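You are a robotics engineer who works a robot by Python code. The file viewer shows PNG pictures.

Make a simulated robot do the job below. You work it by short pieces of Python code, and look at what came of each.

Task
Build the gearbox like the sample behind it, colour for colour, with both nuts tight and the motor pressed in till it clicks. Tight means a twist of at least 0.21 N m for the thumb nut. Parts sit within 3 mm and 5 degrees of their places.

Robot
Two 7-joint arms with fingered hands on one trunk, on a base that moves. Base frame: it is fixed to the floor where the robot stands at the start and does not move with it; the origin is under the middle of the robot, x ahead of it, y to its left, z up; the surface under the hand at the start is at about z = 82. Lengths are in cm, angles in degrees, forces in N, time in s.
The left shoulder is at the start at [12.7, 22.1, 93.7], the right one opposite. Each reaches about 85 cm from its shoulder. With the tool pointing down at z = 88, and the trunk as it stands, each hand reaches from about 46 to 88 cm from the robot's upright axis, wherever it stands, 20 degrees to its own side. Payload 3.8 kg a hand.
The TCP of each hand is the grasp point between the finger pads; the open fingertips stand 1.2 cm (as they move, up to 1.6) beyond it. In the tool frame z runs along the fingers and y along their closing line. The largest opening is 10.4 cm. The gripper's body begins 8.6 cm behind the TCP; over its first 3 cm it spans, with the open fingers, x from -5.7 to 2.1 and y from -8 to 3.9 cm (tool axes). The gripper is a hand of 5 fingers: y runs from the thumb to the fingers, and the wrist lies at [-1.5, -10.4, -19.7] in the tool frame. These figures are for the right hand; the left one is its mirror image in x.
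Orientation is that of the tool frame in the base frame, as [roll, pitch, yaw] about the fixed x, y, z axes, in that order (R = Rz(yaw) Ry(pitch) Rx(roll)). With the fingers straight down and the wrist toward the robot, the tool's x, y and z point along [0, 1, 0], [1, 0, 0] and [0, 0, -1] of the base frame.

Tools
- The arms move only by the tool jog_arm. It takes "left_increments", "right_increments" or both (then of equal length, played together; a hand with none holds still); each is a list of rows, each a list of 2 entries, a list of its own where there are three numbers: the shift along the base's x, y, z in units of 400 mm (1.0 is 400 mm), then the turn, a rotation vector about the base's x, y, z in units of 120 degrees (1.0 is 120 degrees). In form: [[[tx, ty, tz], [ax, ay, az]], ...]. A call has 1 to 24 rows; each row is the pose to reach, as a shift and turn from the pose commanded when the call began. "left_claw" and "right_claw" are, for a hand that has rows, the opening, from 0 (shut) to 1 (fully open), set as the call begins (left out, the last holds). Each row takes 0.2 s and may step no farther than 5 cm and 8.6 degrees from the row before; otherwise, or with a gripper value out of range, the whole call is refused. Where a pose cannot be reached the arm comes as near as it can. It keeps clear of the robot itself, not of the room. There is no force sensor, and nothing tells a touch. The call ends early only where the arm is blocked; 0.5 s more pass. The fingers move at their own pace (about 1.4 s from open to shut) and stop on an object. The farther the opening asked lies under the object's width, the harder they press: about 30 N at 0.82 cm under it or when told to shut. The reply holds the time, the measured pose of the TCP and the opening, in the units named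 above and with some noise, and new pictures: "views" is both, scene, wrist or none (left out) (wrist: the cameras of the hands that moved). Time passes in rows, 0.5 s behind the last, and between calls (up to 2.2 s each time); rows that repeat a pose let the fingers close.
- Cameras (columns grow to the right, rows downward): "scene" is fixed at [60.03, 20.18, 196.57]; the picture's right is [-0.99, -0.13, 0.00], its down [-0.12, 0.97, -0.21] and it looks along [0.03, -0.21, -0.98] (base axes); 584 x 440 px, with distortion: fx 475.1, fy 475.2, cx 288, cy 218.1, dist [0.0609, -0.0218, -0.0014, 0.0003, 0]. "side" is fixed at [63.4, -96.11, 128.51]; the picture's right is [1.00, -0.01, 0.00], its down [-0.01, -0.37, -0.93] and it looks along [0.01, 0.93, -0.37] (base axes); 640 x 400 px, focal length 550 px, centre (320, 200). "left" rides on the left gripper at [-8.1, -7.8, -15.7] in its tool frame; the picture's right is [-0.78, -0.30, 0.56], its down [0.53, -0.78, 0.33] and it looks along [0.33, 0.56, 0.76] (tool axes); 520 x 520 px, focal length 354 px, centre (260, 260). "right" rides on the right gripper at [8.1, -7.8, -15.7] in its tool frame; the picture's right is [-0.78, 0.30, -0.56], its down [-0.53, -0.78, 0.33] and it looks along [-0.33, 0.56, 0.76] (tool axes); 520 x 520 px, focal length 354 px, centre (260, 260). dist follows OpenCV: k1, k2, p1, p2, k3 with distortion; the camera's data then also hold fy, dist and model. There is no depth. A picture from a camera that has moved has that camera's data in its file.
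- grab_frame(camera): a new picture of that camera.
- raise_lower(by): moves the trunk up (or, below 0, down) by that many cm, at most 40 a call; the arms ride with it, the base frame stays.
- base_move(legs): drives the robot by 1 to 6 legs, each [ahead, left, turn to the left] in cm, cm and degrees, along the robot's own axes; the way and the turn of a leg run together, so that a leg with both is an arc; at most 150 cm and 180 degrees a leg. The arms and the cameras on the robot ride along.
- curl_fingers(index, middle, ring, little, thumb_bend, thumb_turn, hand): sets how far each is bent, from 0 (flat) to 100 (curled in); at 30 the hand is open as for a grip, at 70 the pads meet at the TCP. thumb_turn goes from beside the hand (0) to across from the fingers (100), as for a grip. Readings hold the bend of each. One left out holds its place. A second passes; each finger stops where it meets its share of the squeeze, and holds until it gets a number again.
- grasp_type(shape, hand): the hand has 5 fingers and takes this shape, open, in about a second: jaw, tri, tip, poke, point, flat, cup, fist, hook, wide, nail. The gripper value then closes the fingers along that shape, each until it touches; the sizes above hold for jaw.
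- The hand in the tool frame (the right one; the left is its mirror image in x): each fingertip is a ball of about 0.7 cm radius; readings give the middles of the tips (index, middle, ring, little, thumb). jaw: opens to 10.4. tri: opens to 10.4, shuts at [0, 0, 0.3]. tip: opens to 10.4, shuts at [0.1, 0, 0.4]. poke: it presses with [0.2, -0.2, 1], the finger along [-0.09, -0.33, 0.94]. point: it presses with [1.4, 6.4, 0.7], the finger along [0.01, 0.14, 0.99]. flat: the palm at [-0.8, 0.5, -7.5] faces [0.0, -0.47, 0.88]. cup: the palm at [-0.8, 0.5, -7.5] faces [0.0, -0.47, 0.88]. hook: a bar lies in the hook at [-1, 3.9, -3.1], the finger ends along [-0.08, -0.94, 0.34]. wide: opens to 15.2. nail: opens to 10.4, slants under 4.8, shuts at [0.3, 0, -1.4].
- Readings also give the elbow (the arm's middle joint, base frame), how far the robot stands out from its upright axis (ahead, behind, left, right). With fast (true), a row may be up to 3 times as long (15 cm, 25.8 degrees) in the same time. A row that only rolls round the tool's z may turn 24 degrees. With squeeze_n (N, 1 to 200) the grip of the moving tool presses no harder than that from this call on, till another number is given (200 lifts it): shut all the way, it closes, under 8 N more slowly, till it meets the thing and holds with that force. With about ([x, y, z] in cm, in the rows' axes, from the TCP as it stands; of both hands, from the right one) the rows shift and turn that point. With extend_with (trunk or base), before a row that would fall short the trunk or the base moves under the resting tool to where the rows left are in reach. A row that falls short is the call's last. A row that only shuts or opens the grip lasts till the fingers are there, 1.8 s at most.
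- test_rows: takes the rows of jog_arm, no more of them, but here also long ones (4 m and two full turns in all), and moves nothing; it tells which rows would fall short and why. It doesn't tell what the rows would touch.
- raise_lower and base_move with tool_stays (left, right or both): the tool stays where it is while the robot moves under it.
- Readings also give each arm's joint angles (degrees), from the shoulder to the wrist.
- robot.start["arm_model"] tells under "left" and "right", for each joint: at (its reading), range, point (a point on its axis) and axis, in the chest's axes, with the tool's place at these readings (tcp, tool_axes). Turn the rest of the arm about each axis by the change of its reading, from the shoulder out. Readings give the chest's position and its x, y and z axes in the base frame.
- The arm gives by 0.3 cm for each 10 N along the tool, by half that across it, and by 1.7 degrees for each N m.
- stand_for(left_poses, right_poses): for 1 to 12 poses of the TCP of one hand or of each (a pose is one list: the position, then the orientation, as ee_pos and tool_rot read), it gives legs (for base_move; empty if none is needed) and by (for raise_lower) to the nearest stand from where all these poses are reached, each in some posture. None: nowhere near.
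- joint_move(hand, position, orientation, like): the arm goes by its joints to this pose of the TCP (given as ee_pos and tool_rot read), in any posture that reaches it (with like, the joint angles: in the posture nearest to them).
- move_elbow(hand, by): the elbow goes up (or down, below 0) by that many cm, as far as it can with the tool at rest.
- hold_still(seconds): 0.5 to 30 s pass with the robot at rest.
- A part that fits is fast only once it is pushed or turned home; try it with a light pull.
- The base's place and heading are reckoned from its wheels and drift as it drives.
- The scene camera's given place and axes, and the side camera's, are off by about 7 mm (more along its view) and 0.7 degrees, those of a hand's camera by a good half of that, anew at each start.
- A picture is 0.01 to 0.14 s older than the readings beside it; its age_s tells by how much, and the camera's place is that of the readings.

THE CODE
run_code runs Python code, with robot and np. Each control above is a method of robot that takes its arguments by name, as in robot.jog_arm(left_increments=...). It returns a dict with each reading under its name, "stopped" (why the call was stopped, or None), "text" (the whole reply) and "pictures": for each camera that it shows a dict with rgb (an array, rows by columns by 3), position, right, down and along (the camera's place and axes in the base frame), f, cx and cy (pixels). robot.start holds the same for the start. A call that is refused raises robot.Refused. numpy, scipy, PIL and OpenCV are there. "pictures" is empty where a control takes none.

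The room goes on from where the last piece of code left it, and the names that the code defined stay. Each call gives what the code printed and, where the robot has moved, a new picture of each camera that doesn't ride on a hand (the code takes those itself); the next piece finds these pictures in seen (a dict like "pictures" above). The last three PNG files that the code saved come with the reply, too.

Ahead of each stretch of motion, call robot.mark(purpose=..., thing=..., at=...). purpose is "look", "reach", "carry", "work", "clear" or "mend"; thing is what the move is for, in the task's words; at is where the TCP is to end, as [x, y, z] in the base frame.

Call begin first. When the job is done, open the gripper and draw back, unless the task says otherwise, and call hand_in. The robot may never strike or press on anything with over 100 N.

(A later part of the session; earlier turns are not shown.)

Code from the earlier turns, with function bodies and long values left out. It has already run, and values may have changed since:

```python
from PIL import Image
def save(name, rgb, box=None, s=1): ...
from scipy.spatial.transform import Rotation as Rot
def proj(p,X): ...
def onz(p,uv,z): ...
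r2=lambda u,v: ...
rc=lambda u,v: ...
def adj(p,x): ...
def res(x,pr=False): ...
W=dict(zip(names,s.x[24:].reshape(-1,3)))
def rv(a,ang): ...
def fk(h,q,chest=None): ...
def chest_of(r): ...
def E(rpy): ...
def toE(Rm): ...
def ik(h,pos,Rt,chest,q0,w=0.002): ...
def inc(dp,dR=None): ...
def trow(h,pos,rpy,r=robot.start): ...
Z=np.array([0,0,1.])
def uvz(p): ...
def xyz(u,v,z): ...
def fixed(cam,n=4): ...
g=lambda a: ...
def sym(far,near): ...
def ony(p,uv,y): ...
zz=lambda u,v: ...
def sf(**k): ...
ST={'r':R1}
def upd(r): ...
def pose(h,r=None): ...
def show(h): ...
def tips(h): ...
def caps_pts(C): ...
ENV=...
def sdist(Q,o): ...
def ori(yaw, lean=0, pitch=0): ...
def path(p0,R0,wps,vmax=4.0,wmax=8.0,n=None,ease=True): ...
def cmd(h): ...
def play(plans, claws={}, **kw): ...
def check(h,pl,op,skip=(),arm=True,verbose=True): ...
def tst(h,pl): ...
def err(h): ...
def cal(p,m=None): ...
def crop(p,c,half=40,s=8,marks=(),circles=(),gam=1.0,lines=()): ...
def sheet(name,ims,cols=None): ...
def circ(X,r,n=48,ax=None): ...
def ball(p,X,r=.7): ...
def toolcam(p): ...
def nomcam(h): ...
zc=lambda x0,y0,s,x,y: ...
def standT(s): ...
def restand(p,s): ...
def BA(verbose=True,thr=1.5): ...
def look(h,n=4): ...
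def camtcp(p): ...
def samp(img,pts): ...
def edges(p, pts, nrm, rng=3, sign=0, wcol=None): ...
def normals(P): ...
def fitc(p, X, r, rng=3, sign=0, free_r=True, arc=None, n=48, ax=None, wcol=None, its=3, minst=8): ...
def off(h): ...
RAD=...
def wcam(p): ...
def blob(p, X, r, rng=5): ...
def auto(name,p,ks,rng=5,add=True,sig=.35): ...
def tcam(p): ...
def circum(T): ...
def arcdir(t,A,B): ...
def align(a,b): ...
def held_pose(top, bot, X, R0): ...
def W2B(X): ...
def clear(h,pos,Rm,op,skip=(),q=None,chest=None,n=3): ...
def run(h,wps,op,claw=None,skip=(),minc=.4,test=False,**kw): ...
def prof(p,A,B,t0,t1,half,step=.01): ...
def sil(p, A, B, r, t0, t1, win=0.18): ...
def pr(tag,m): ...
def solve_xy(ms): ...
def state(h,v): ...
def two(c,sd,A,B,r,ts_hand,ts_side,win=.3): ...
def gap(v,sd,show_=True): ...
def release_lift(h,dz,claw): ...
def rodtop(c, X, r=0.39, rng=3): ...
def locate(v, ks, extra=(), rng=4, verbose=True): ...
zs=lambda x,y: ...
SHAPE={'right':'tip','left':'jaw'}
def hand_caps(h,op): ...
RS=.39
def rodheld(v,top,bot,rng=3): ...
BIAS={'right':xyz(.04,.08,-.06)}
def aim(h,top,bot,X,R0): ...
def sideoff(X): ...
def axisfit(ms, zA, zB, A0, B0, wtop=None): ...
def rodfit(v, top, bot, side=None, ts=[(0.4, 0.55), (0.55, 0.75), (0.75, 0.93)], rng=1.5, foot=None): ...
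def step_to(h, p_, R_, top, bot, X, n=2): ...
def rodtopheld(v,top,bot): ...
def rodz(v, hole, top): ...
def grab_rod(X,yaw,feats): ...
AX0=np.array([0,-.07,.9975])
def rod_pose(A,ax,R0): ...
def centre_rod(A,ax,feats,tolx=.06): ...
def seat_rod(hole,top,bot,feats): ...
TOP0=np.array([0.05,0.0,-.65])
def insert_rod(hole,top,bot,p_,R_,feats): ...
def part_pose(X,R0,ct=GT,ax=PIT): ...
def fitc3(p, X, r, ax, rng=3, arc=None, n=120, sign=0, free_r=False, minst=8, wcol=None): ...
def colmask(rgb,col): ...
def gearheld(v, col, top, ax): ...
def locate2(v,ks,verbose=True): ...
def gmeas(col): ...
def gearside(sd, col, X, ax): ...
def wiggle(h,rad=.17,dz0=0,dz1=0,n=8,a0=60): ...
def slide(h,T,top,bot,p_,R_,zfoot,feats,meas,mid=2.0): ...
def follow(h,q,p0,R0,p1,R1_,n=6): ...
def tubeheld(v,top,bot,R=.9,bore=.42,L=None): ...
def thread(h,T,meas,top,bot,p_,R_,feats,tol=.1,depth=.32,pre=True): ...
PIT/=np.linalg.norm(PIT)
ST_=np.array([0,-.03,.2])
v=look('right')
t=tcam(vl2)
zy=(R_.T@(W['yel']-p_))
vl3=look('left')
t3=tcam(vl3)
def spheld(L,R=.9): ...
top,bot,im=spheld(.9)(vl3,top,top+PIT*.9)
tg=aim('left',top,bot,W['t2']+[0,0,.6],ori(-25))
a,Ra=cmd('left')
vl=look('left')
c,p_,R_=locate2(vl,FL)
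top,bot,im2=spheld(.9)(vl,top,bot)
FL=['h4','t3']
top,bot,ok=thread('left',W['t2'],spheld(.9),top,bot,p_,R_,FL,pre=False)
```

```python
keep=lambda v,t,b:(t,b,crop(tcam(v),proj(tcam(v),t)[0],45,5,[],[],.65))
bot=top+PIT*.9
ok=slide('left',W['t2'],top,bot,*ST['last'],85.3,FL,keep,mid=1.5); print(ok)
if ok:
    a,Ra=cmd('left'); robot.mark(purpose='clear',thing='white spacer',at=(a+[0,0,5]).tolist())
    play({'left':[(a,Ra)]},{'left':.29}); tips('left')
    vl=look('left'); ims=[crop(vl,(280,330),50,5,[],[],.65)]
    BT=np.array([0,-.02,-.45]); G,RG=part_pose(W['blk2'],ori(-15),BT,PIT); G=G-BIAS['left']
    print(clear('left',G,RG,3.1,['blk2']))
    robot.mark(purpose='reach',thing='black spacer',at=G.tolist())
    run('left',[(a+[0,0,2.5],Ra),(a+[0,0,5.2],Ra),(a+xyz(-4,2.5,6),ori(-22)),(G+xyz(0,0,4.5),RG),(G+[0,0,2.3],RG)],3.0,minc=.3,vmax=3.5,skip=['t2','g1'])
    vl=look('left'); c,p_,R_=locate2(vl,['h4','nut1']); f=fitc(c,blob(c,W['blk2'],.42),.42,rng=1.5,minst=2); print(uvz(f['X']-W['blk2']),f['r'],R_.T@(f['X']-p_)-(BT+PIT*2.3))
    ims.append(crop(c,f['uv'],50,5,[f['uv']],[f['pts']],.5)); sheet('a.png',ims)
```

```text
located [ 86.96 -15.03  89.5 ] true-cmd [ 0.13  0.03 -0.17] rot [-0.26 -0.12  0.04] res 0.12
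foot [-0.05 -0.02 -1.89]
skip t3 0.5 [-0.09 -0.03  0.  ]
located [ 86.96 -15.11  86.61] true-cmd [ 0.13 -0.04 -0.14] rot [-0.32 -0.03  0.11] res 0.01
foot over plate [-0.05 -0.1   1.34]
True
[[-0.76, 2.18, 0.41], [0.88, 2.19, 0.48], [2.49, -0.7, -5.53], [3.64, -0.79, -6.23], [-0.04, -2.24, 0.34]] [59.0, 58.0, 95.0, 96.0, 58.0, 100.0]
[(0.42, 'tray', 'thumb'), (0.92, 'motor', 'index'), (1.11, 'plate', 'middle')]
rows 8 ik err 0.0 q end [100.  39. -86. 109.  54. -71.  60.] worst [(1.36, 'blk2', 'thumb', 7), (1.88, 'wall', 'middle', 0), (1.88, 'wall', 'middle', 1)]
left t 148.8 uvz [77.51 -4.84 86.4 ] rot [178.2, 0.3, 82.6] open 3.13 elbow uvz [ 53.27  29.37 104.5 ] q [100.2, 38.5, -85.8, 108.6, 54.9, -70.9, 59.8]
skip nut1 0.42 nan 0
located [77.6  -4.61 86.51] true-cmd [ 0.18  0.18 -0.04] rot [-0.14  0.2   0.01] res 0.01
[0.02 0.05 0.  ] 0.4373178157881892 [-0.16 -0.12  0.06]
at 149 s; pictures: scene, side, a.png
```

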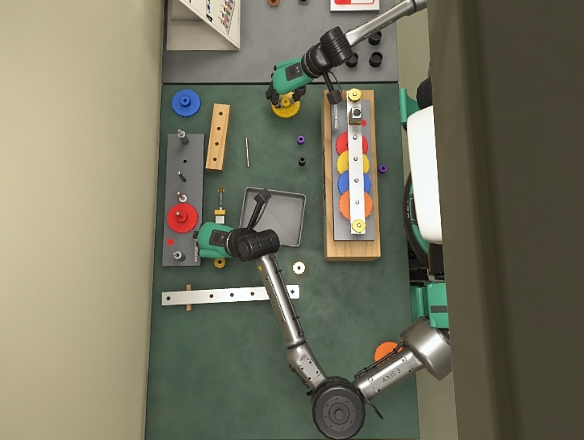

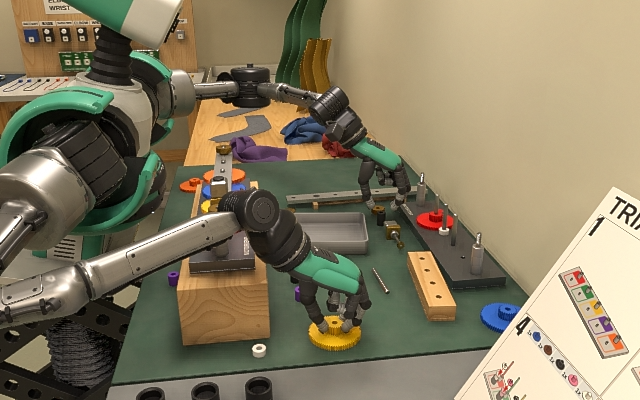

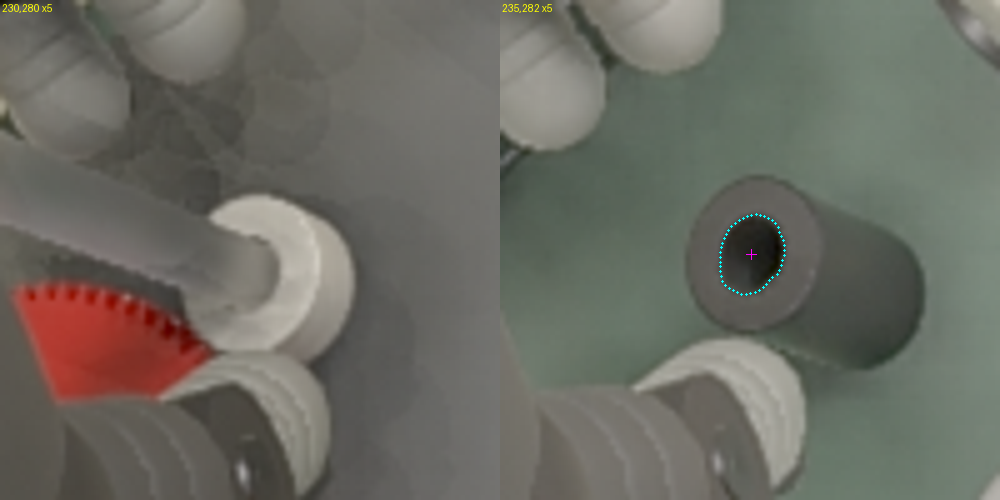

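```python
q=uvz(W['h2']); ENV['w2']=(q[0],q[1],.9,80,84.76)
BT=np.array([0.02,-.04,-.35]); a,Ra=cmd('left'); d=f['X']-R_@BT-p_
play({'left':path(a,Ra,[(a+d*[1,1,.5],Ra),(a+d,Ra)],n=3)})
vl=look('left'); c,p_,R_=locate2(vl,['h4']); e=R_.T@(f['X']-p_); print('in tool',e)
play({'left':[cmd('left')]},{'left':0.0},squeeze_n=8); tips('left')
vl=look('left'); top,bot,im=spheld(2.7)(vl,np.array([0,0,e[2]]),np.array([0,0,e[2]])+PIT*2.7)
ENV.pop('blk2'); BIAS['left']=xyz(.12,.04,-.1)
robot.mark(purpose='carry',thing='black spacer',at=(W['h1']+[0,0,4.5]).tolist())
tg=aim('left',top,bot,W['t1']+[0,0,.6],ori(-20)); a,Ra=cmd('left')
ok=run('left',[(a+xyz(0,0,4),Ra),(xyz(82,-8,94),ori(-18)),(tg[0]+[0,0,.5],tg[1]),tg],1.0,minc=.2,vmax=3.5,skip=['t1','tray'])
vl=look('left'); FL=['h4','t3','t2']; c,p_,R_=locate2(vl,FL); top,bot,im2=spheld(2.7)(vl,top,bot); print('foot',uvz(p_+R_@bot-W['t1']))
sheet('a.png',[im,im2])
```

```text
skip h4 0.31 0.2 37
located [77.37 -4.83 84.24] true-cmd [ 0.1   0.11 -0.05] rot [-0.14  0.07  0.04] res None
in tool [ 0.1   0.02 -0.36]
[[-0.9, 0.97, 0.34], [0.87, 1.21, 0.37], [2.49, -0.7, -5.53], [3.64, -0.79, -6.23], [-0.02, -1.77, 0.27]] [68.0, 67.0, 95.0, 96.0, 63.0, 100.0]
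top [ 0.06 -0.14 -0.36] foot [ 0.08 -0.23  2.34] tilt [ 0.52 -1.9 ] rms 0.28 0.07 14
rows 7 ik err 0.0 q end [106.  20. -82.  77.  66. -68.  40.] worst [(1.53, 'motor', 'index', 0), (2.13, 'wall', 'middle', 6), (2.39, 'wall', 'middle', 5)]
left t 152.9 uvz [ 87.15 -10.22  92.97] rot [178.2, 0.8, 77.6] open 0.97 elbow uvz [ 57.12  20.66 107.85] q [106.3, 19.9, -82.4, 76.7, 66.6, -67.3, 40.1]
located [ 87.11 -10.18  92.93] true-cmd [ 0.19  0.04 -0.11] rot [-0.1   0.01 -0.01] res 0.13
top [ 0.2  -0.07 -0.36] foot [ 0.14 -0.08  2.34] tilt [-1.17 -0.07] rms 0.24 0.1 14
foot [0.23 0.   0.6 ]
at 153 s; pictures: scene, side, a.png
```

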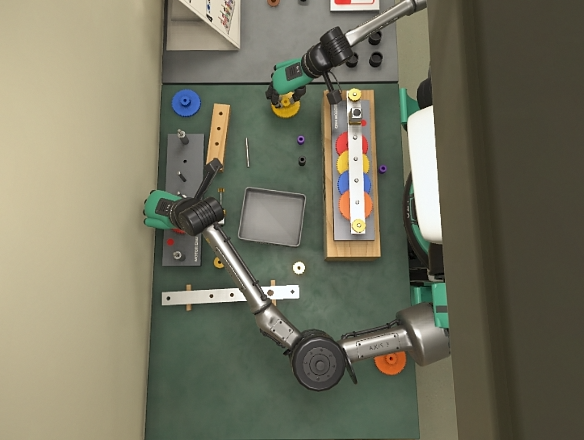

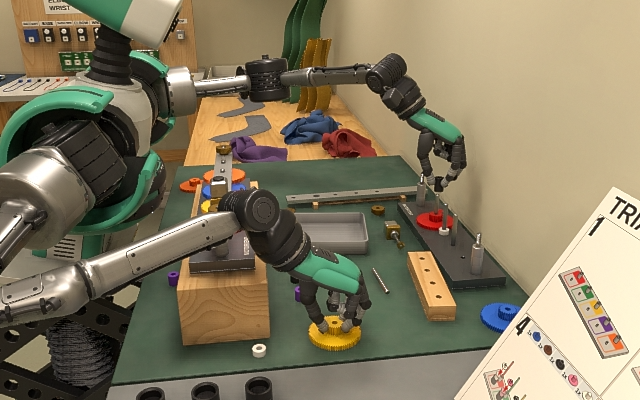

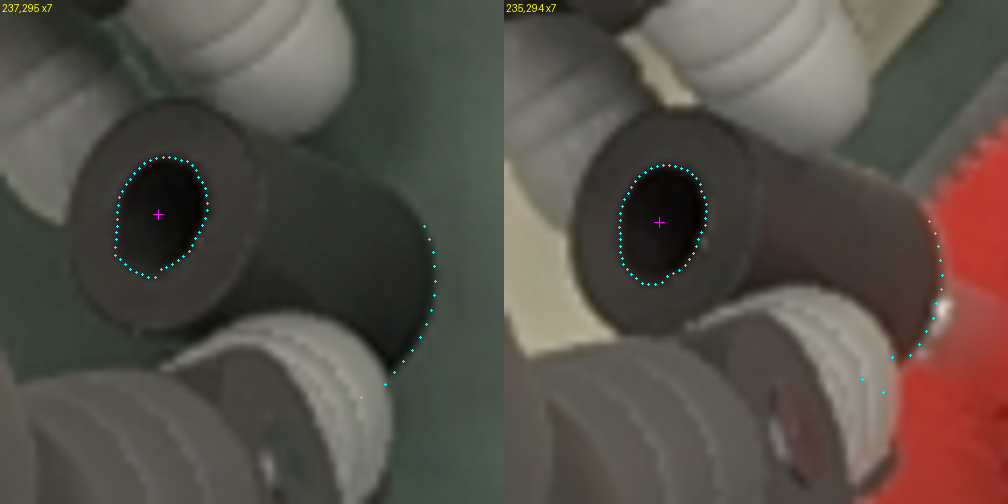

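```python
top,bot,ok=thread('left',W['t1'],spheld(2.7),top,bot,p_,R_,FL); print(ok)
if ok:
    ok=slide('left',W['t1'],top,bot,*ST['last'],85.86+.3,FL,keep,mid=4); print(ok)
if ok:
    a,Ra=cmd('left'); robot.mark(purpose='clear',thing='black spacer',at=(a+[0,0,4]).tolist())
    play({'left':[(a,Ra)]},{'left':.29}); tips('left')
    vl=look('left'); sheet('b.png',[crop(vl,(280,330),60,5,[],[],.65)])
    q=uvz(W['h1']); ENV['k1']=(q[0],q[1],.9,80,88.56)
```

```text
located [ 86.8  -10.21  92.54] true-cmd [ 0.07  0.12 -0.11] rot [ 0.09 -0.43 -0.02] res 0.12
top [ 0.2  -0.07 -0.36] foot [ 0.13 -0.09  2.34] tilt [-1.43 -0.32] rms 0.2 0.08 13
foot [-0.12  0.08  0.22]
located [ 86.97 -10.28  92.52] true-cmd [ 0.12  0.11 -0.14] rot [ 0.17 -0.05 -0.04] res 0.23
top [ 0.2  -0.07 -0.36] foot [ 0.13 -0.09  2.34] tilt [-1.49 -0.33] rms 0.21 0.06 12
foot [ 0.03 -0.    0.19]
skip t3 0.27 [-0.15  0.04  0.  ]
located [ 86.93 -10.38  92.06] true-cmd [ 0.1   0.02 -0.08] rot [0.18 0.02 0.01] res 0.05
top [ 0.12 -0.03 -0.36] foot [ 0.18 -0.1   2.34] tilt [ 1.3 -1.4] rms 0.3 0.04 13
foot [-0.   -0.04 -0.26]
True
skip t2 0.29 [0.   0.04 0.  ]
located [ 86.9  -10.17  88.48] true-cmd [ 0.08  0.06 -0.11] rot [ 0.19 -0.    0.16] res 0.13
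foot [-0.02  0.04 -3.86]
True
[[-0.82, 2.21, 0.39], [0.95, 2.2, 0.46], [2.49, -0.65, -5.47], [3.71, -0.8, -6.29], [0.18, -2.45, 0.28]] [58.0, 58.0, 95.0, 97.0, 59.0, 100.0]
at 159 s; pictures: scene, side, a.png, b.png
```

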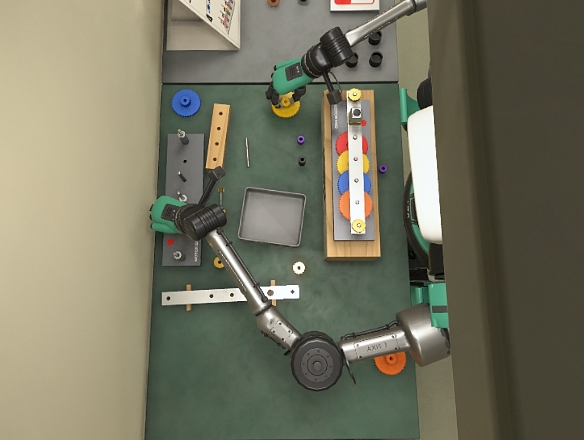

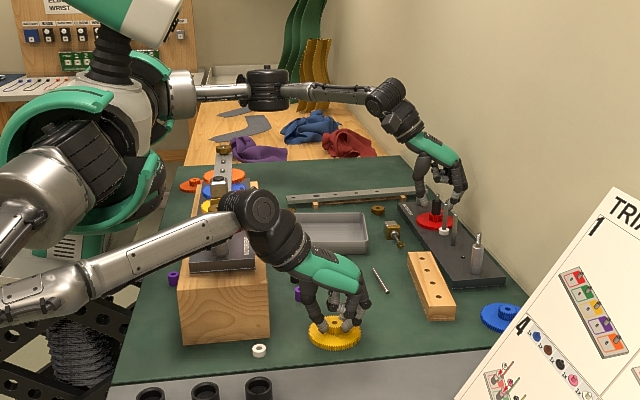

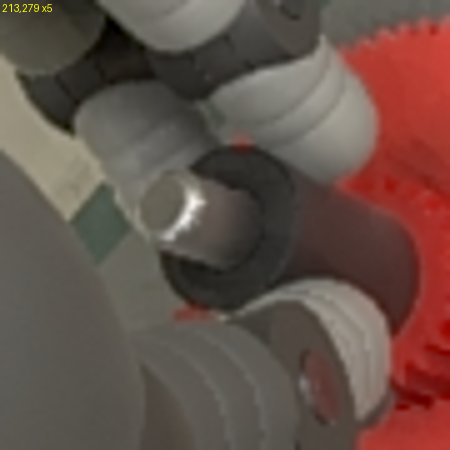

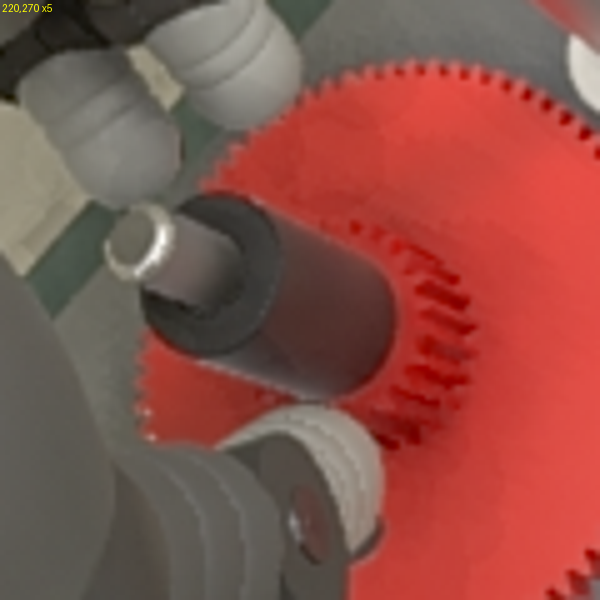

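```python
robot.mark(purpose='carry',thing='yellow gear',at=(W['h2']+[0,0,3.3]).tolist())
for k in ['yel','yelw']: ENV.pop(k)
gtop=np.array([0.02,.2,.18]); gbot=gtop+PIT*2
BIAS['right']=xyz(.09,.1,-.07)
a,Ra=cmd('left'); b,Rb=cmd('right'); tg=aim('right',gtop,gbot,W['t2']+[0,0,.6],ori(12))
plL=path(a,Ra,[(a+[0,0,2],Ra),(a+[0,0,4],Ra),(a+xyz(-5,2,6.5),ori(-25)),(xyz(66,-1,95),ori(-65))],vmax=4)
plR=path(b,Rb,[(b+xyz(.6,0,2),Rb),(b+xyz(5,2,7),Rb),(tg[0]+xyz(-6,-5,1.5),tg[1]),(tg[0]+[0,0,.5],tg[1]),tg],vmax=3.6)
c1=check('left',plL,3,['t1','k1']); c2=check('right',plR,1.8,['t2'])
if min(c1,c2)>.6:
    play({'left':plL,'right':plR}); show('right'); show('left')
v=look('right'); FE=['dot','h4','t3','studB']; c,p_,R_=locate2(v,FE); gtop,gbot,im=gmeas('yel')(v,gtop,gbot); print('foot',uvz(p_+R_@gbot-W['t2'])); tips('right')
sd=fixed('side',6); X=p_+R_@(gtop*.17+gbot*.83); x,n,pts_=gearside(sd,'yel',X,None)
sheet('a.png',[im,crop(sd,proj(sd,W['t2'])[0]+[0,5],32,10,[],[pts_],.8)])
```

```text
rows 10 ik err 0.0 q end [100.  57. -70. 121.  97. -68.   0.] worst [(1.78, 'wall', 'middle', 0), (2.28, 'wall', 'middle', 1), (5.68, 'wall', 'middle', 2)]
rows 14 ik err 0.0 q end [ 125.   30. -109.   87. -101.   56. -129.] worst [(1.9, 'snutA', 'cam', 0), (2.28, 'wall', 'middle', 13), (2.44, 'wall', 'middle', 12)]
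right t 161.9 uvz [ 86.8  -15.1   92.83] rot [178.1, -0.2, 109.3] open 1.71 elbow uvz [ 54.17 -42.91 114.52] q [124.7, 30.4, -107.6, 86.3, -101.1, 56.7, -129.2]
left t 161.9 uvz [65.99 -1.14 95.02] rot [-180.0, 0.1, 32.3] open 2.93 elbow uvz [ 46.91  36.54 106.  ] q [100.9, 56.8, -70.8, 121.1, 97.4, -68.1, -0.3]
skip t3 nan [0. 0. 0.]
skip studB 0.37 [ 0.16 -0.23  0.  ]
located [ 86.75 -14.93  92.87] true-cmd [0.13 0.1  0.04] rot [ 0.15  0.02 -0.04] res 0.03
hub [-0.    0.38  0.18] tilt [ 1.25 -3.91] edge [-0.48  1.14] n 102 bore r 0.422
foot [0.14 0.05 0.72]
[[0.86, 1.73, 0.36], [-0.88, 1.58, 0.31], [-2.55, -0.38, -6.59], [-3.74, -0.56, -7.12], [0.06, -1.33, 0.18]] [63.0, 64.0, 100.0, 100.0, 65.0, 100.0]
side: offset -0.119 dz 0.108 tilt 0.4 / -2.1 edge 0.71 n 88 n [ 0.93 -0.38]
at 162 s; pictures: scene, side, a.png
```

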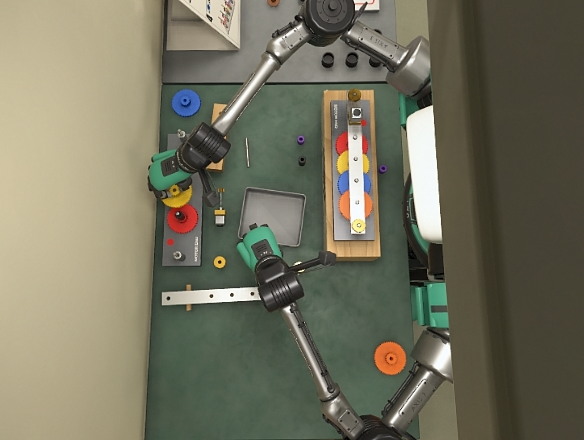

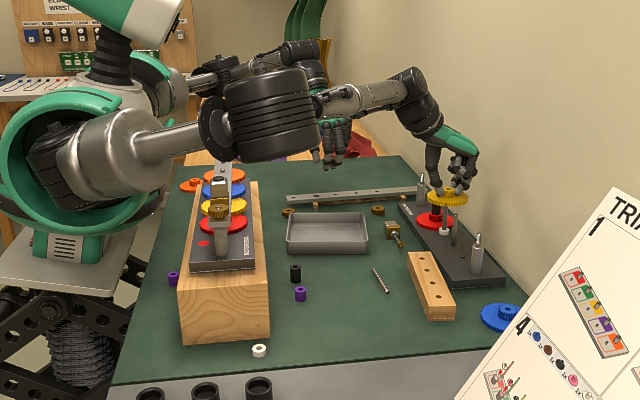

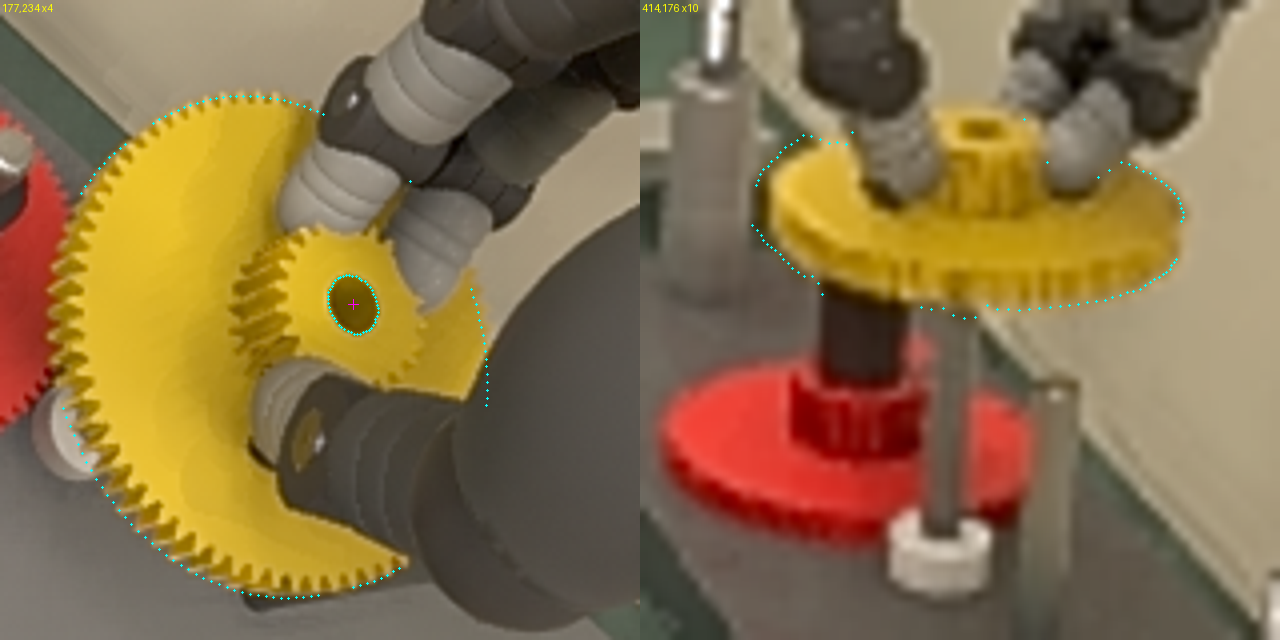

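```python
gtop=onz(tcam(v),proj(tcam(v),gtop)[0],.05); gtop,gbot,im=gmeas('yel')(v,gtop,gtop+PIT*2); print('foot',uvz(p_+R_@gbot-W['t2']))
FE=['dot','h4']
gtop,gbot,ok=thread('right',W['t2'],gmeas('yel'),gtop,gbot,p_,R_,FE); print(ok)
if ok:
    ok=slide('right',W['t2'],gtop,gbot,*ST['last'],85.86+.25,FE,lambda v,t,b:(t,b,crop(v,(220,300),70,5,[],[],.7)),mid=2.0); print(ok)
```

```text
hub [0.07 0.3  0.05] tilt [ 1.03 -3.59] edge [-1.08  1.25] n 102 bore r 0.419
foot [0.07 0.09 0.84]
located [ 86.55 -14.99  92.16] true-cmd [ 0.06  0.11 -0.04] rot [-0.11  0.01  0.01] res 0.06
hub [0.04 0.29 0.05] tilt [ 0.76 -2.73] edge [-1.19  1.06] n 102 bore r 0.428
foot [-0.04 -0.03  0.14]
located [ 86.6  -14.92  91.97] true-cmd [0.09 0.16 0.22] rot [ 0.1  -0.12 -0.  ] res 0.03
hub [-0.    0.29  0.05] tilt [ 2.4  -2.12] edge [-1.1   1.41] n 100 bore r 0.421
foot [ 0.03  0.06 -0.05]
wiggle
located [ 86.59 -14.99  91.79] true-cmd [0.08 0.09 0.05] rot [-0.09  0.02 -0.06] res 0.05
hub [0.02 0.28 0.05] tilt [ 1.47 -2.17] edge [-1.36  1.21] n 100 bore r 0.42
foot [-0.   -0.03 -0.23]
True
located [ 86.61 -14.93  89.65] true-cmd [ 0.06  0.1  -0.1 ] rot [-0.18 -0.01 -0.07] res 0.03
foot [-0.02  0.01 -2.38]
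located [ 86.58 -14.92  88.08] true-cmd [ 0.03  0.11 -0.02] rot [-0.16  0.03 -0.06] res 0.02
foot over plate [-0.05  0.02  2.18]
True
at 169 s; pictures: scene, side, a.png
```

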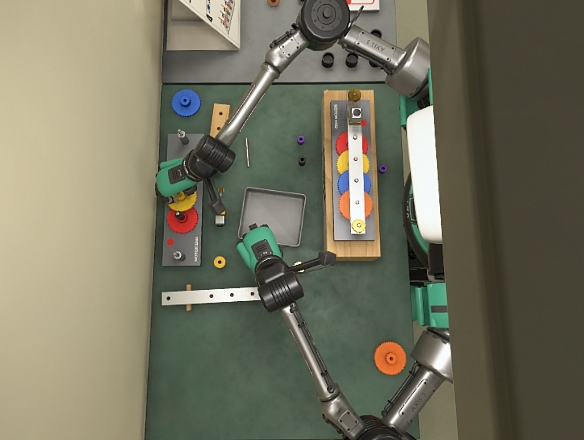

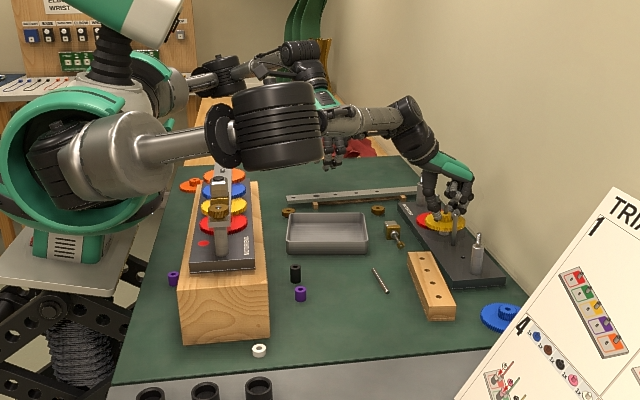

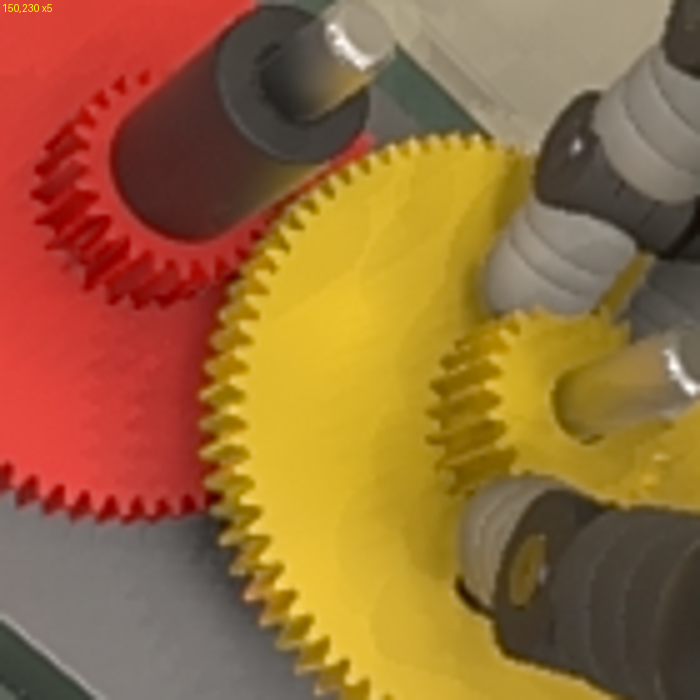

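```python
def twist(h,C,rows):
    # rows: (dz, degrees about the upright through C)
    p0,R0=cmd(h); out=[]
    for dz,a in rows:
        Rz=rv(Z,np.radians(a)); out.append((C+Rz@(p0-C)+[0,0,dz],Rz@R0))
    play({h:out})
robot.mark(purpose='work',thing='yellow gear',at=(W['h2']+[0,0,3.0]).tolist())
p0,R0=cmd('right'); C=p0+R0@gtop
twist('right',C,[(-.15,0),(-.25,-1.2),(-.32,-2.4),(-.4,-3.6),(-.5,-5)])
v=look('right'); c,p_,R_=locate2(v,FE); print('foot over plate',uvz(p_+R_@gbot-W['h2'])); tips('right')
sheet('a.png',[crop(v,(220,300),70,5,[],[],.7)])
```

```text
located [ 86.58 -14.82  87.59] true-cmd [ 0.03  0.19 -0.02] rot [0.04 0.13 0.01] res 0.06
foot over plate [-0.05  0.08  1.67]
[[0.81, 1.59, 0.41], [-0.94, 1.64, 0.29], [-2.55, -0.38, -6.59], [-3.74, -0.56, -7.12], [0.0, -1.39, 0.28]] [63.0, 64.0, 100.0, 100.0, 65.0, 100.0]
at 170 s; pictures: scene, side, a.png
```

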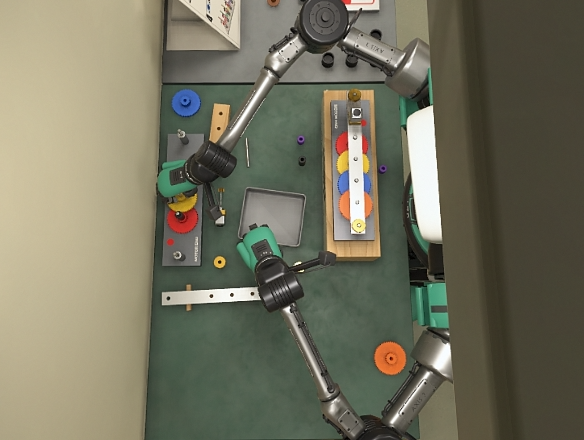

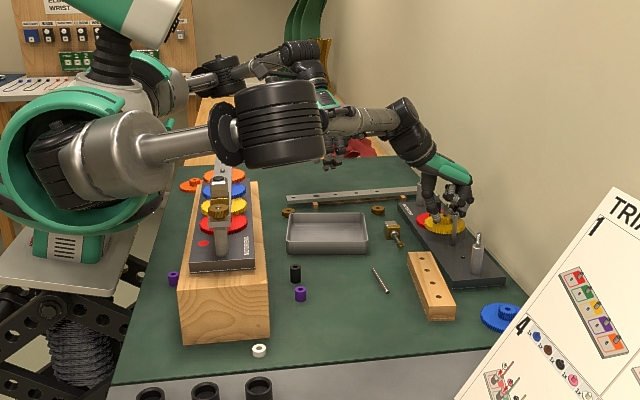

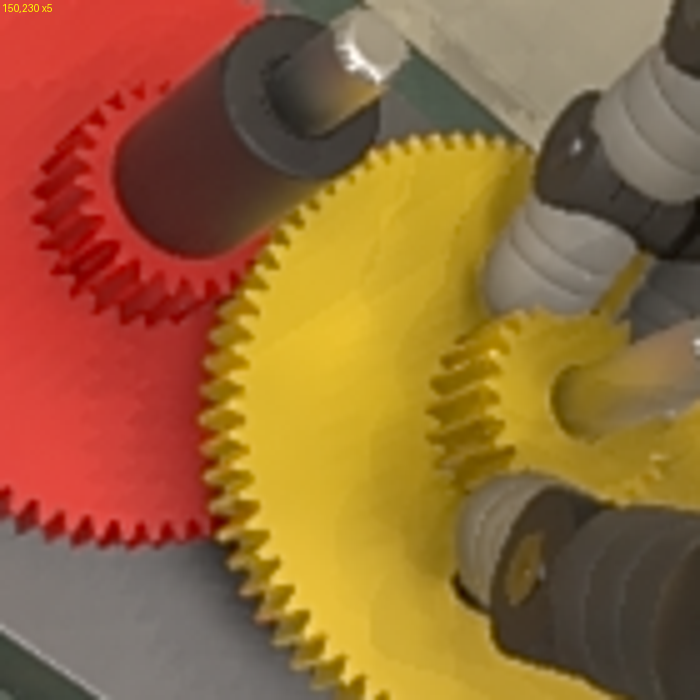

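```python
p0,R0=cmd('right'); play({'right':[(p0+xyz(0,-.05,-.3),R0),(p0+xyz(0,-.05,-.6),R0),(p0+xyz(0,-.05,-.78),R0)]})
v=look('right'); c,p_,R_=locate2(v,FE); hb=(p_+R_@gbot-W['h2'])[2]; print('foot over plate',hb)
assert hb<1.1
p0,R0=cmd('right'); robot.mark(purpose='clear',thing='yellow gear',at=(p0+[0,0,5]).tolist())
play({'right':[(p0,R0)]},{'right':.4}); tips('right')
v=look('right'); sd=fixed('side',4)
sheet('a.png',[crop(v,(220,300),70,4,[],[],.7),crop(sd,proj(sd,W['h2'])[0]+[0,-12],31,9,[],[proj(sd,circ(W['h2']+[0,0,.9],3.7,40))],.8)])
q=uvz(W['h2']); ENV['g2']=(q[0],q[1],3.7,80,85.45); ENV['p2']=(q[0],q[1],1.3,80,86.77)
q=uvz(W['blue']); ENV['blue']=(q[0],q[1],1.3,80,q[2]); ENV['bluew']=(q[0],q[1],3.7,80,82.55)
GT=np.array([0,0.0,.12])
for yaw in [-25,-15,0,15,25]:
    G,RG=part_pose(W['blue'],ori(yaw),GT,PIT); print(yaw,clear('right',G,RG,4.1,['blue','bluew','table']))
```

```text
located [ 86.62 -14.95  86.83] true-cmd [0.07 0.11 0.01] rot [0.04 0.09 0.02] res 0.03
foot over plate 0.9125250080379885
[[0.78, 2.73, 0.48], [-0.93, 2.35, 0.3], [-2.54, -0.7, -5.74], [-3.59, -0.72, -6.31], [-0.01, -2.8, 0.37]] [54.0, 58.0, 96.0, 97.0, 54.0, 100.0]
-25 [(1.82, 'holder', 'thumb'), (2.06, 'wall', 'middle'), (6.64, 'plate', 'thumb')]
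-15 [(1.6, 'holder', 'thumb'), (1.63, 'wall', 'middle'), (7.17, 'plate', 'thumb')]
0 [(1.22, 'wall', 'middle'), (1.47, 'holder', 'thumb'), (7.34, 'plate', 'index')]
15 [(1.11, 'wall', 'middle'), (1.79, 'holder', 'thumb'), (5.42, 'board', 'wrist')]
25 [(1.22, 'wall', 'middle'), (2.21, 'holder', 'thumb'), (3.7, 'board', 'wrist')]
at 173 s; pictures: scene, side, a.png
```

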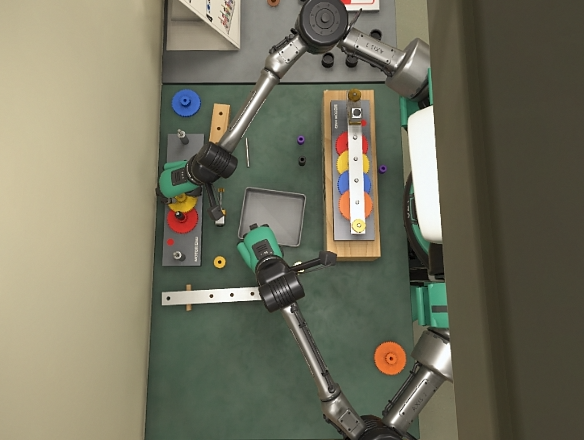

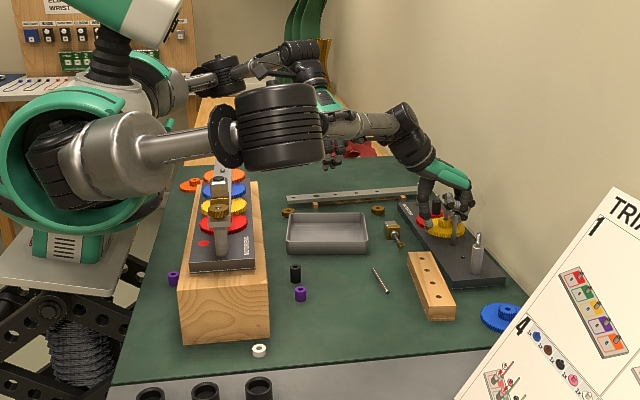

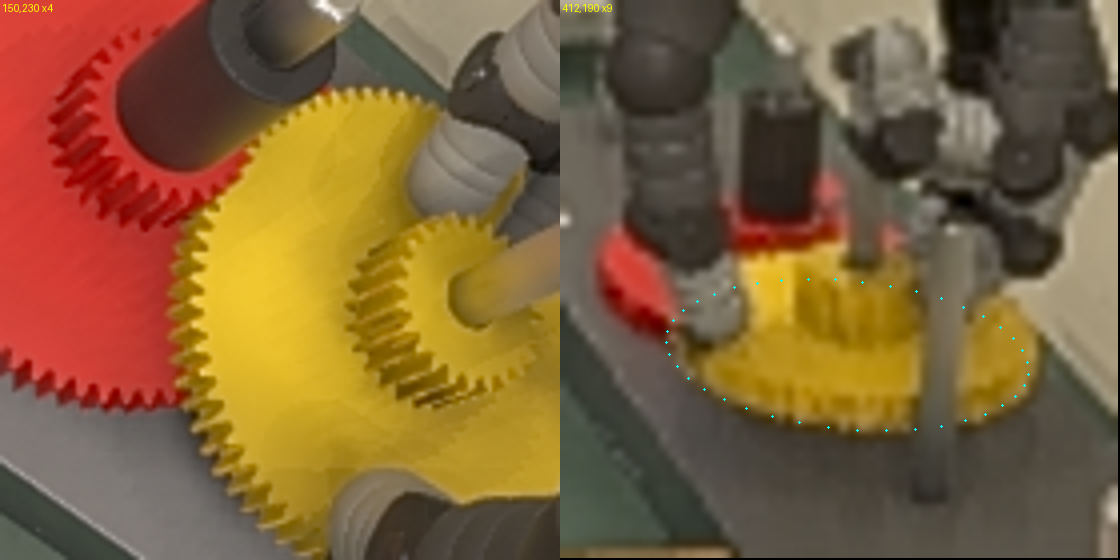

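```python
def armpts(h,p,Rm,op,q,chs):
    P,Rr,N=caps_pts(hand_caps(h,op)); P=P@Rm.T+p; _,_,J,_=fk(h,q,chs)
    P2,R2,N2=caps_pts({'forearm':[(J[5],J[4],4,4),(J[4],J[3],4,5)],'elbow':[(J[3],J[3]+[0,0,.01],8,8)]}); return np.r_[P,P2],np.r_[Rr,R2],N+N2
def between(plL,plR,opL=3,opR=3):
    chs=chest_of(ST['r']); qL=np.array(ST['r']['left_joint angles']); qR=np.array(ST['r']['right_joint angles']); out=[]
    for i in range(max(len(plL),len(plR))):
        a=plL[min(i,len(plL)-1)]; b=plR[min(i,len(plR)-1)]; qL,_=ik('left',*a,chs,qL); qR,_=ik('right',*b,chs,qR)
        A_,ra,na=armpts('left',*a,opL,qL,chs); B_,rb,nb=armpts('right',*b,opR,qR,chs)
        D=np.linalg.norm(A_[:,None]-B_[None],axis=2)-ra[:,None]-rb[None]; j=np.unravel_index(D.argmin(),D.shape); out.append((round(float(D.min()),1),na[j[0]],nb[j[1]],i))
    print('between arms',min(out)); return min(out)[0]
a,Ra=cmd('left'); b,Rb=cmd('right')
G,RG=part_pose(W['blue'],ori(-10),GT,PIT); G=G-BIAS['right']
UT=np.array([0,-.04,-.2]); GL,RL=part_pose(W['pur1'],ori(-118),UT,PIT); GL=GL-xyz(0,0,-.1)
plR=path(b,Rb,[(b+[0,0,2.5],Rb),(b+[0,0,5.2],Rb),(b+xyz(-1,-4,6.6),Rb),(G+xyz(-.6,4,8.5),RG),(G+[0,0,4],RG),(G+[0,0,1.6],RG)],vmax=3.6)
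plL=[(a,Ra)]*2+path(a,Ra,[(xyz(63,-18,94),ori(-100)),(GL+xyz(.5,1,6),RL),(GL+[0,0,2.4],RL)],vmax=3.8)
c1=check('left',plL,3); c2=check('right',plR,4.1,['t2','p2','g2','blue','bluew']); c3=between(plL,plR); t_=tst('left',plL)
if min(c1,c2)>.5 and c3>3 and 'every row' in t_['text']:
    robot.mark(purpose='reach',thing='blue gear',at=G.tolist())
    play({'left':plL,'right':plR}); show('right'); show('left')
    v=look('right'); c=wcam(v); f=fitc(c,blob(c,W['blue'],.41),.41,sign=1,rng=1.5,minst=3); t=tcam(v)
    eb=onz(t,f['uv'],GT[2]+1.6)-(GT+PIT*1.6); print('blue off',eb,uvz(f['X']-W['blue']))
    vl=look('left'); cl_=wcam(vl); fl=fitc(cl_,blob(cl_,W['pur1'],.43),.43,rng=1.5,minst=3); tl=tcam(vl)
    el=onz(tl,fl['uv'],UT[2]+2.4)-(UT+PIT*2.4); print('purple off',el,uvz(fl['X']-W['pur1']))
    sheet('a.png',[crop(c,f['uv'],60,4,[f['uv']],[f['pts']],.7),crop(cl_,fl['uv'],40,6,[fl['uv']],[fl['pts']],.7)]); save('b.png',vl['rgb'],None,1.5)
```

```text
rows 12 ik err 0.0 q end [ 94.   1. -80.  85. 102. -67. -39.] worst [(1.63, 'pur1', 'thumb', 11), (2.24, 'block', 'index', 10), (3.11, 'block', 'index', 9)]
rows 11 ik err 0.0 q end [ 123.   56. -117.   89. -110.   52. -127.] worst [(1.55, 'wall', 'middle', 9), (1.55, 'wall', 'middle', 10), (1.68, 'wall', 'middle', 8)]
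between arms (6.0, 'middle', 'cam', 0)
every row is in reach
right t 176.9 uvz [ 87.16 -40.73  85.49] rot [178.0, -0.1, 87.5] open 4.02 elbow uvz [ 46.42 -53.63 110.33] q [122.3, 56.8, -116.4, 89.8, -111.0, 51.6, -126.5]
left t 176.9 uvz [ 57.99 -30.07  85.74] rot [177.9, -0.1, -20.5] open 2.93 elbow uvz [ 57.45  10.87 100.9 ] q [93.1, 0.9, -80.0, 85.2, 101.4, -67.0, -38.6]
blue off [-0.01  0.06  0.  ] [-0.13 -0.05  0.  ]
purple off [-0.03  0.16  0.  ] [-0.15  0.09  0.  ]
at 177 s; pictures: scene, side, a.png, b.png
```

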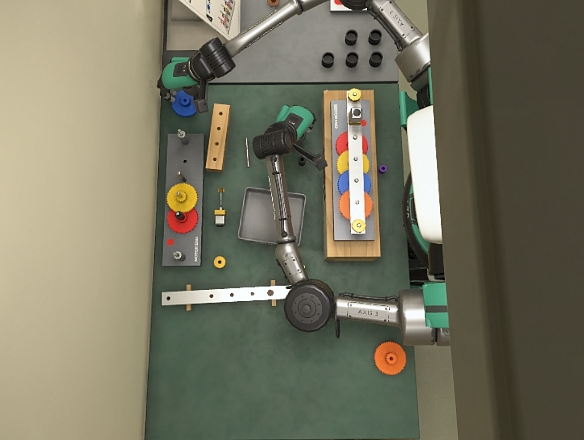

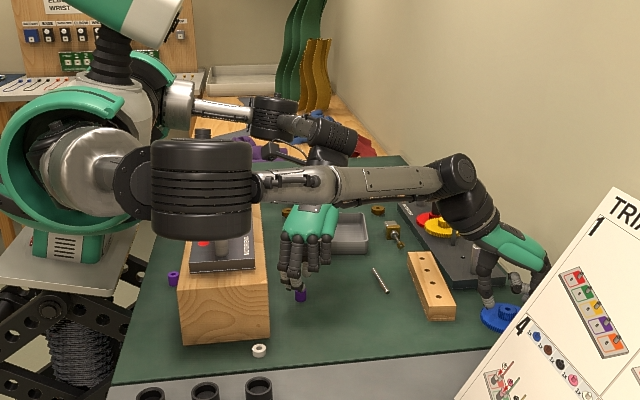

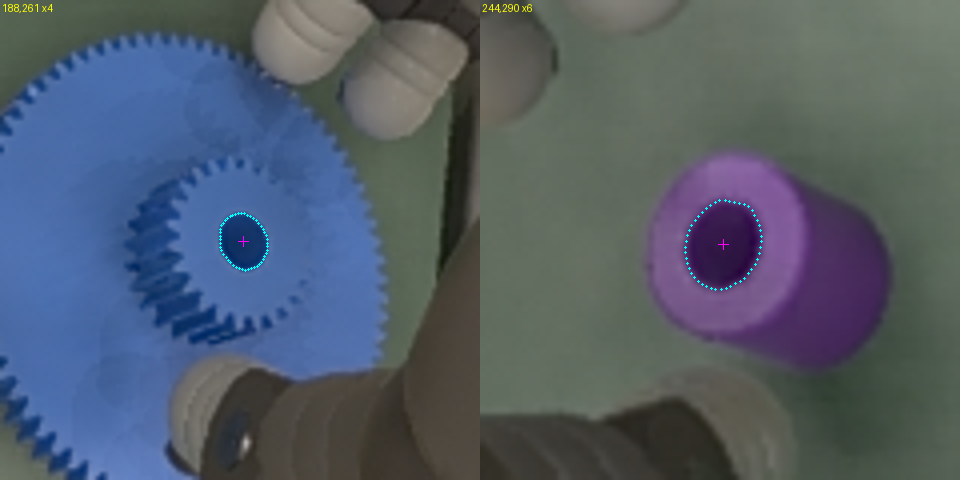

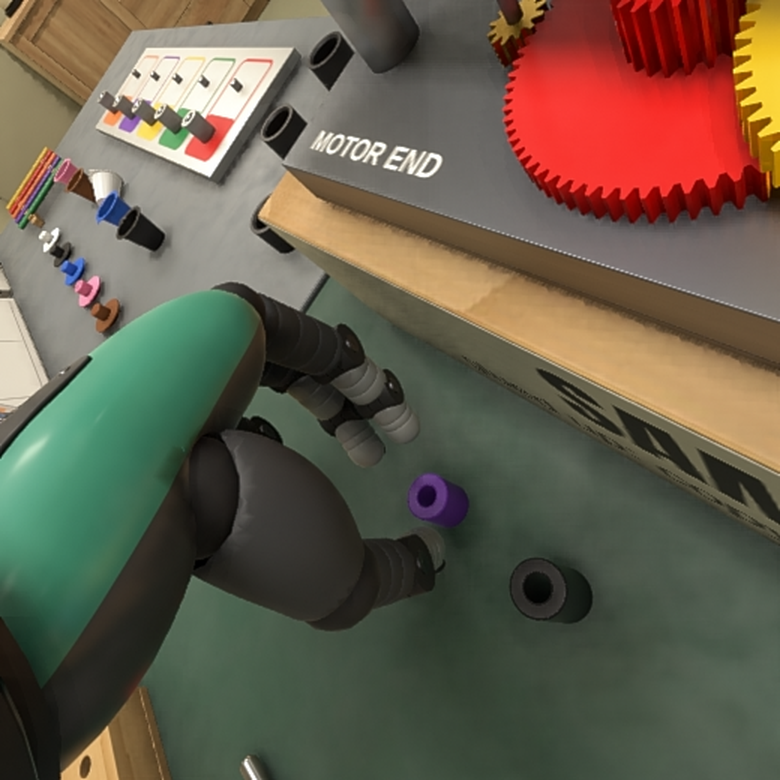

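```python
import inspect
names=['cmd','path','play','run','check','tst','clear','between','follow','look','fixed','wcam','tcam','camtcp','locate','locate2','part_pose','aim','held_pose','step_to','align','gearheld','gmeas','spheld','tubeheld','keep','thread','slide','wiggle','twist']
np.set_printoptions(precision=2,suppress=True)
for k in W: print(k,uvz(W[k]),RAD.get(k))
print('GT',GT,'UT',UT,'PIT',PIT,'eb',eb,'el',el,'TOP0',TOP0,'AX0',AX0)
print('G',uvz(G),'GL',uvz(GL))
for h in ['left','right']:
    p,R=cmd(h); print(h,uvz(p),Rot.from_matrix(R).as_euler('xyz',degrees=True))
print(ST['r'].keys())
print(ST['r']['text'])
print(SHAPE)
```

```text
h1 [ 86.92 -10.05  83.88] 0.395
h2 [ 86.9  -14.85  83.88] 0.395
h3 [ 86.88 -19.65  83.88] 0.395
h4 [ 86.84 -24.44  83.88] 0.395
dot [89.79 -4.36 83.89] 0.83
studA [86.95 -0.66 90.93] None
studB [ 86.87 -29.65  90.94] None
s1 [ 77.3  -25.74  89.97] None
s2 [ 77.38 -29.73  89.96] None
s3 [ 77.48 -33.73  89.96] None
s4 [ 77.66 -37.73  89.96] None
red [ 67.59 -28.67  83.85] 0.42
yel [ 61.42 -40.14  83.86] 0.42
blue [ 87.3  -40.51  83.85] 0.42
ora [38.51 23.07 83.85] 0.42
post1 [ 70.99 -37.94  86.65] 0.44
post2 [ 37.11 -39.73  86.65] None
blk1 [ 57.85 -24.44  84.6 ] 0.42
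pur1 [ 58.07 -30.05  83.68] 0.43
pur2 [ 37.85 -22.15  83.67] 0.42
blk2 [77.39 -4.78 84.59] 0.42
wh1 [70.45  2.54 82.74] 0.42
nut1 [78.05  0.53 83.27] 0.42
nut2 [59.13  2.15 83.28] 0.42
b0 [60.74  7.79 83.88] 0.43
bm [65.95  7.98 83.88] 0.75
b1 [70.16  8.16 83.88] 0.43
b2 [74.97  8.34 83.88] 0.43
b3 [79.76  8.51 83.88] 0.43
b5 [89.76  8.92 83.88] 0.43
snutA [ 46.75 -34.01  99.95] None
snutB [46.96 -4.96 99.95] None
sdot [ 43.96 -30.26  92.91] 0.9
wh2 [ 51.24 -42.59  83.04] 0.42
post2b [ 34.86 -30.63  86.65] None
spc [ 42.25 -35.9   92.89] None
s2n [ 78.98 -29.4   89.96] None
s3n [ 78.58 -33.36  89.96] None
s4n [ 78.13 -36.86  89.96] None
t1 [ 86.92 -10.08  89.99] None
t2 [ 86.9  -14.87  89.99] None
t3 [ 86.87 -19.67  89.99] None
GT [0.   0.   0.12] UT [ 0.   -0.04 -0.2 ] PIT [ 0.   -0.03  1.  ] eb [-0.01  0.06  0.  ] el [-0.03  0.16  0.  ] TOP0 [ 0.05  0.   -0.65] AX0 [ 0.   -0.07  1.  ]
G [ 87.21 -40.61  84.04] GL [ 58.05 -30.09  83.58]
left [ 58.05 -30.09  85.98] [178.     0.   -20.45]
right [ 87.21 -40.61  85.64] [178.     0.    87.55]
dict_keys(['stopped', 'text', 'time_s', 'left_ee_pos', 'left_tool_rot', 'left_opening', 'left_shape', 'left_bend', 'left_fingertips', 'left_joint angles', 'left_elbow', 'right_ee_pos', 'right_tool_rot', 'right_opening', 'right_shape', 'right_bend', 'right_fingertips', 'right_joint angles', 'right_elbow', "left joints allow a turn about the tool's z of", "right joints allow a turn about the tool's z of", 'trunk travel left (down, up)', 'robot x, y, heading', 'stands out', 'chest position', 'chest axes', 'pictures'])
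time_s: 176.9
left_ee_pos: [61.44, -22.19, 85.74]
left_tool_rot: [177.9, -0.1, -20.5]
left_opening: 2.93
left_shape: tri
left_bend: [58.0, 58.0, 95.0, 96.0, 59.0, 100.0]
left_fingertips: [[-0.82, 2.21, 0.39], [0.95, 2.2, 0.46], [2.49, -0.65, -5.47], [3.6, -0.83, -6.27], [0.18, -2.45, 0.28]]
left_joint angles: [93.1, 0.9, -80.0, 85.2, 101.4, -67.0, -38.6]
left_elbow: [55.52, 18.32, 100.9]
right_ee_pos: [91.76, -28.92, 85.49]
right_tool_rot: [178.0, -0.1, 87.5]
right_opening: 4.02
right_shape: tri
right_bend: [54.0, 54.0, 95.0, 96.0, 56.0, 100.0]
right_fingertips: [[0.83, 2.81, 0.34], [-0.93, 2.84, 0.46], [-2.45, -0.64, -5.45], [-3.57, -0.78, -6.27], [-0.02, -2.95, 0.25]]
right_joint angles: [122.3, 56.8, -116.4, 89.8, -111.0, 51.6, -126.5]
right_elbow: [53.06, -47.07, 110.33]
left joints allow a turn about the tool's z of: [60.0, -140.0]
right joints allow a turn about the tool's z of: [110.0, -20.0]
trunk travel left (down, up): [-14.9, 30.8]
robot x, y, heading: [21.6, -5.81, 7.8]
stands out: [72.6, 38.5, 35.0, 52.5]
chest position: [25.59, -5.46, 107.05]
chest axes: [[0.9608, 0.129, -0.2453], [-0.133, 0.9911, 0.0001], [0.2431, 0.0325, 0.9694]]
{'right': 'tri', 'left': 'tri'}
at 177 s; pictures: none, as the robot has not moved
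```

```python
sc=fixed('scene'); sd=fixed('side')
save('a.png',sc['rgb'],s=2); save('b.png',sd['rgb'],s=2)
vr=look('right'); vl=look('left')
sheet('c.png',[Image.fromarray(vl['rgb'].astype(np.uint8)),Image.fromarray(vr['rgb'].astype(np.uint8))])
```

```text
at 177 s; pictures: a.png, b.png, c.png
```

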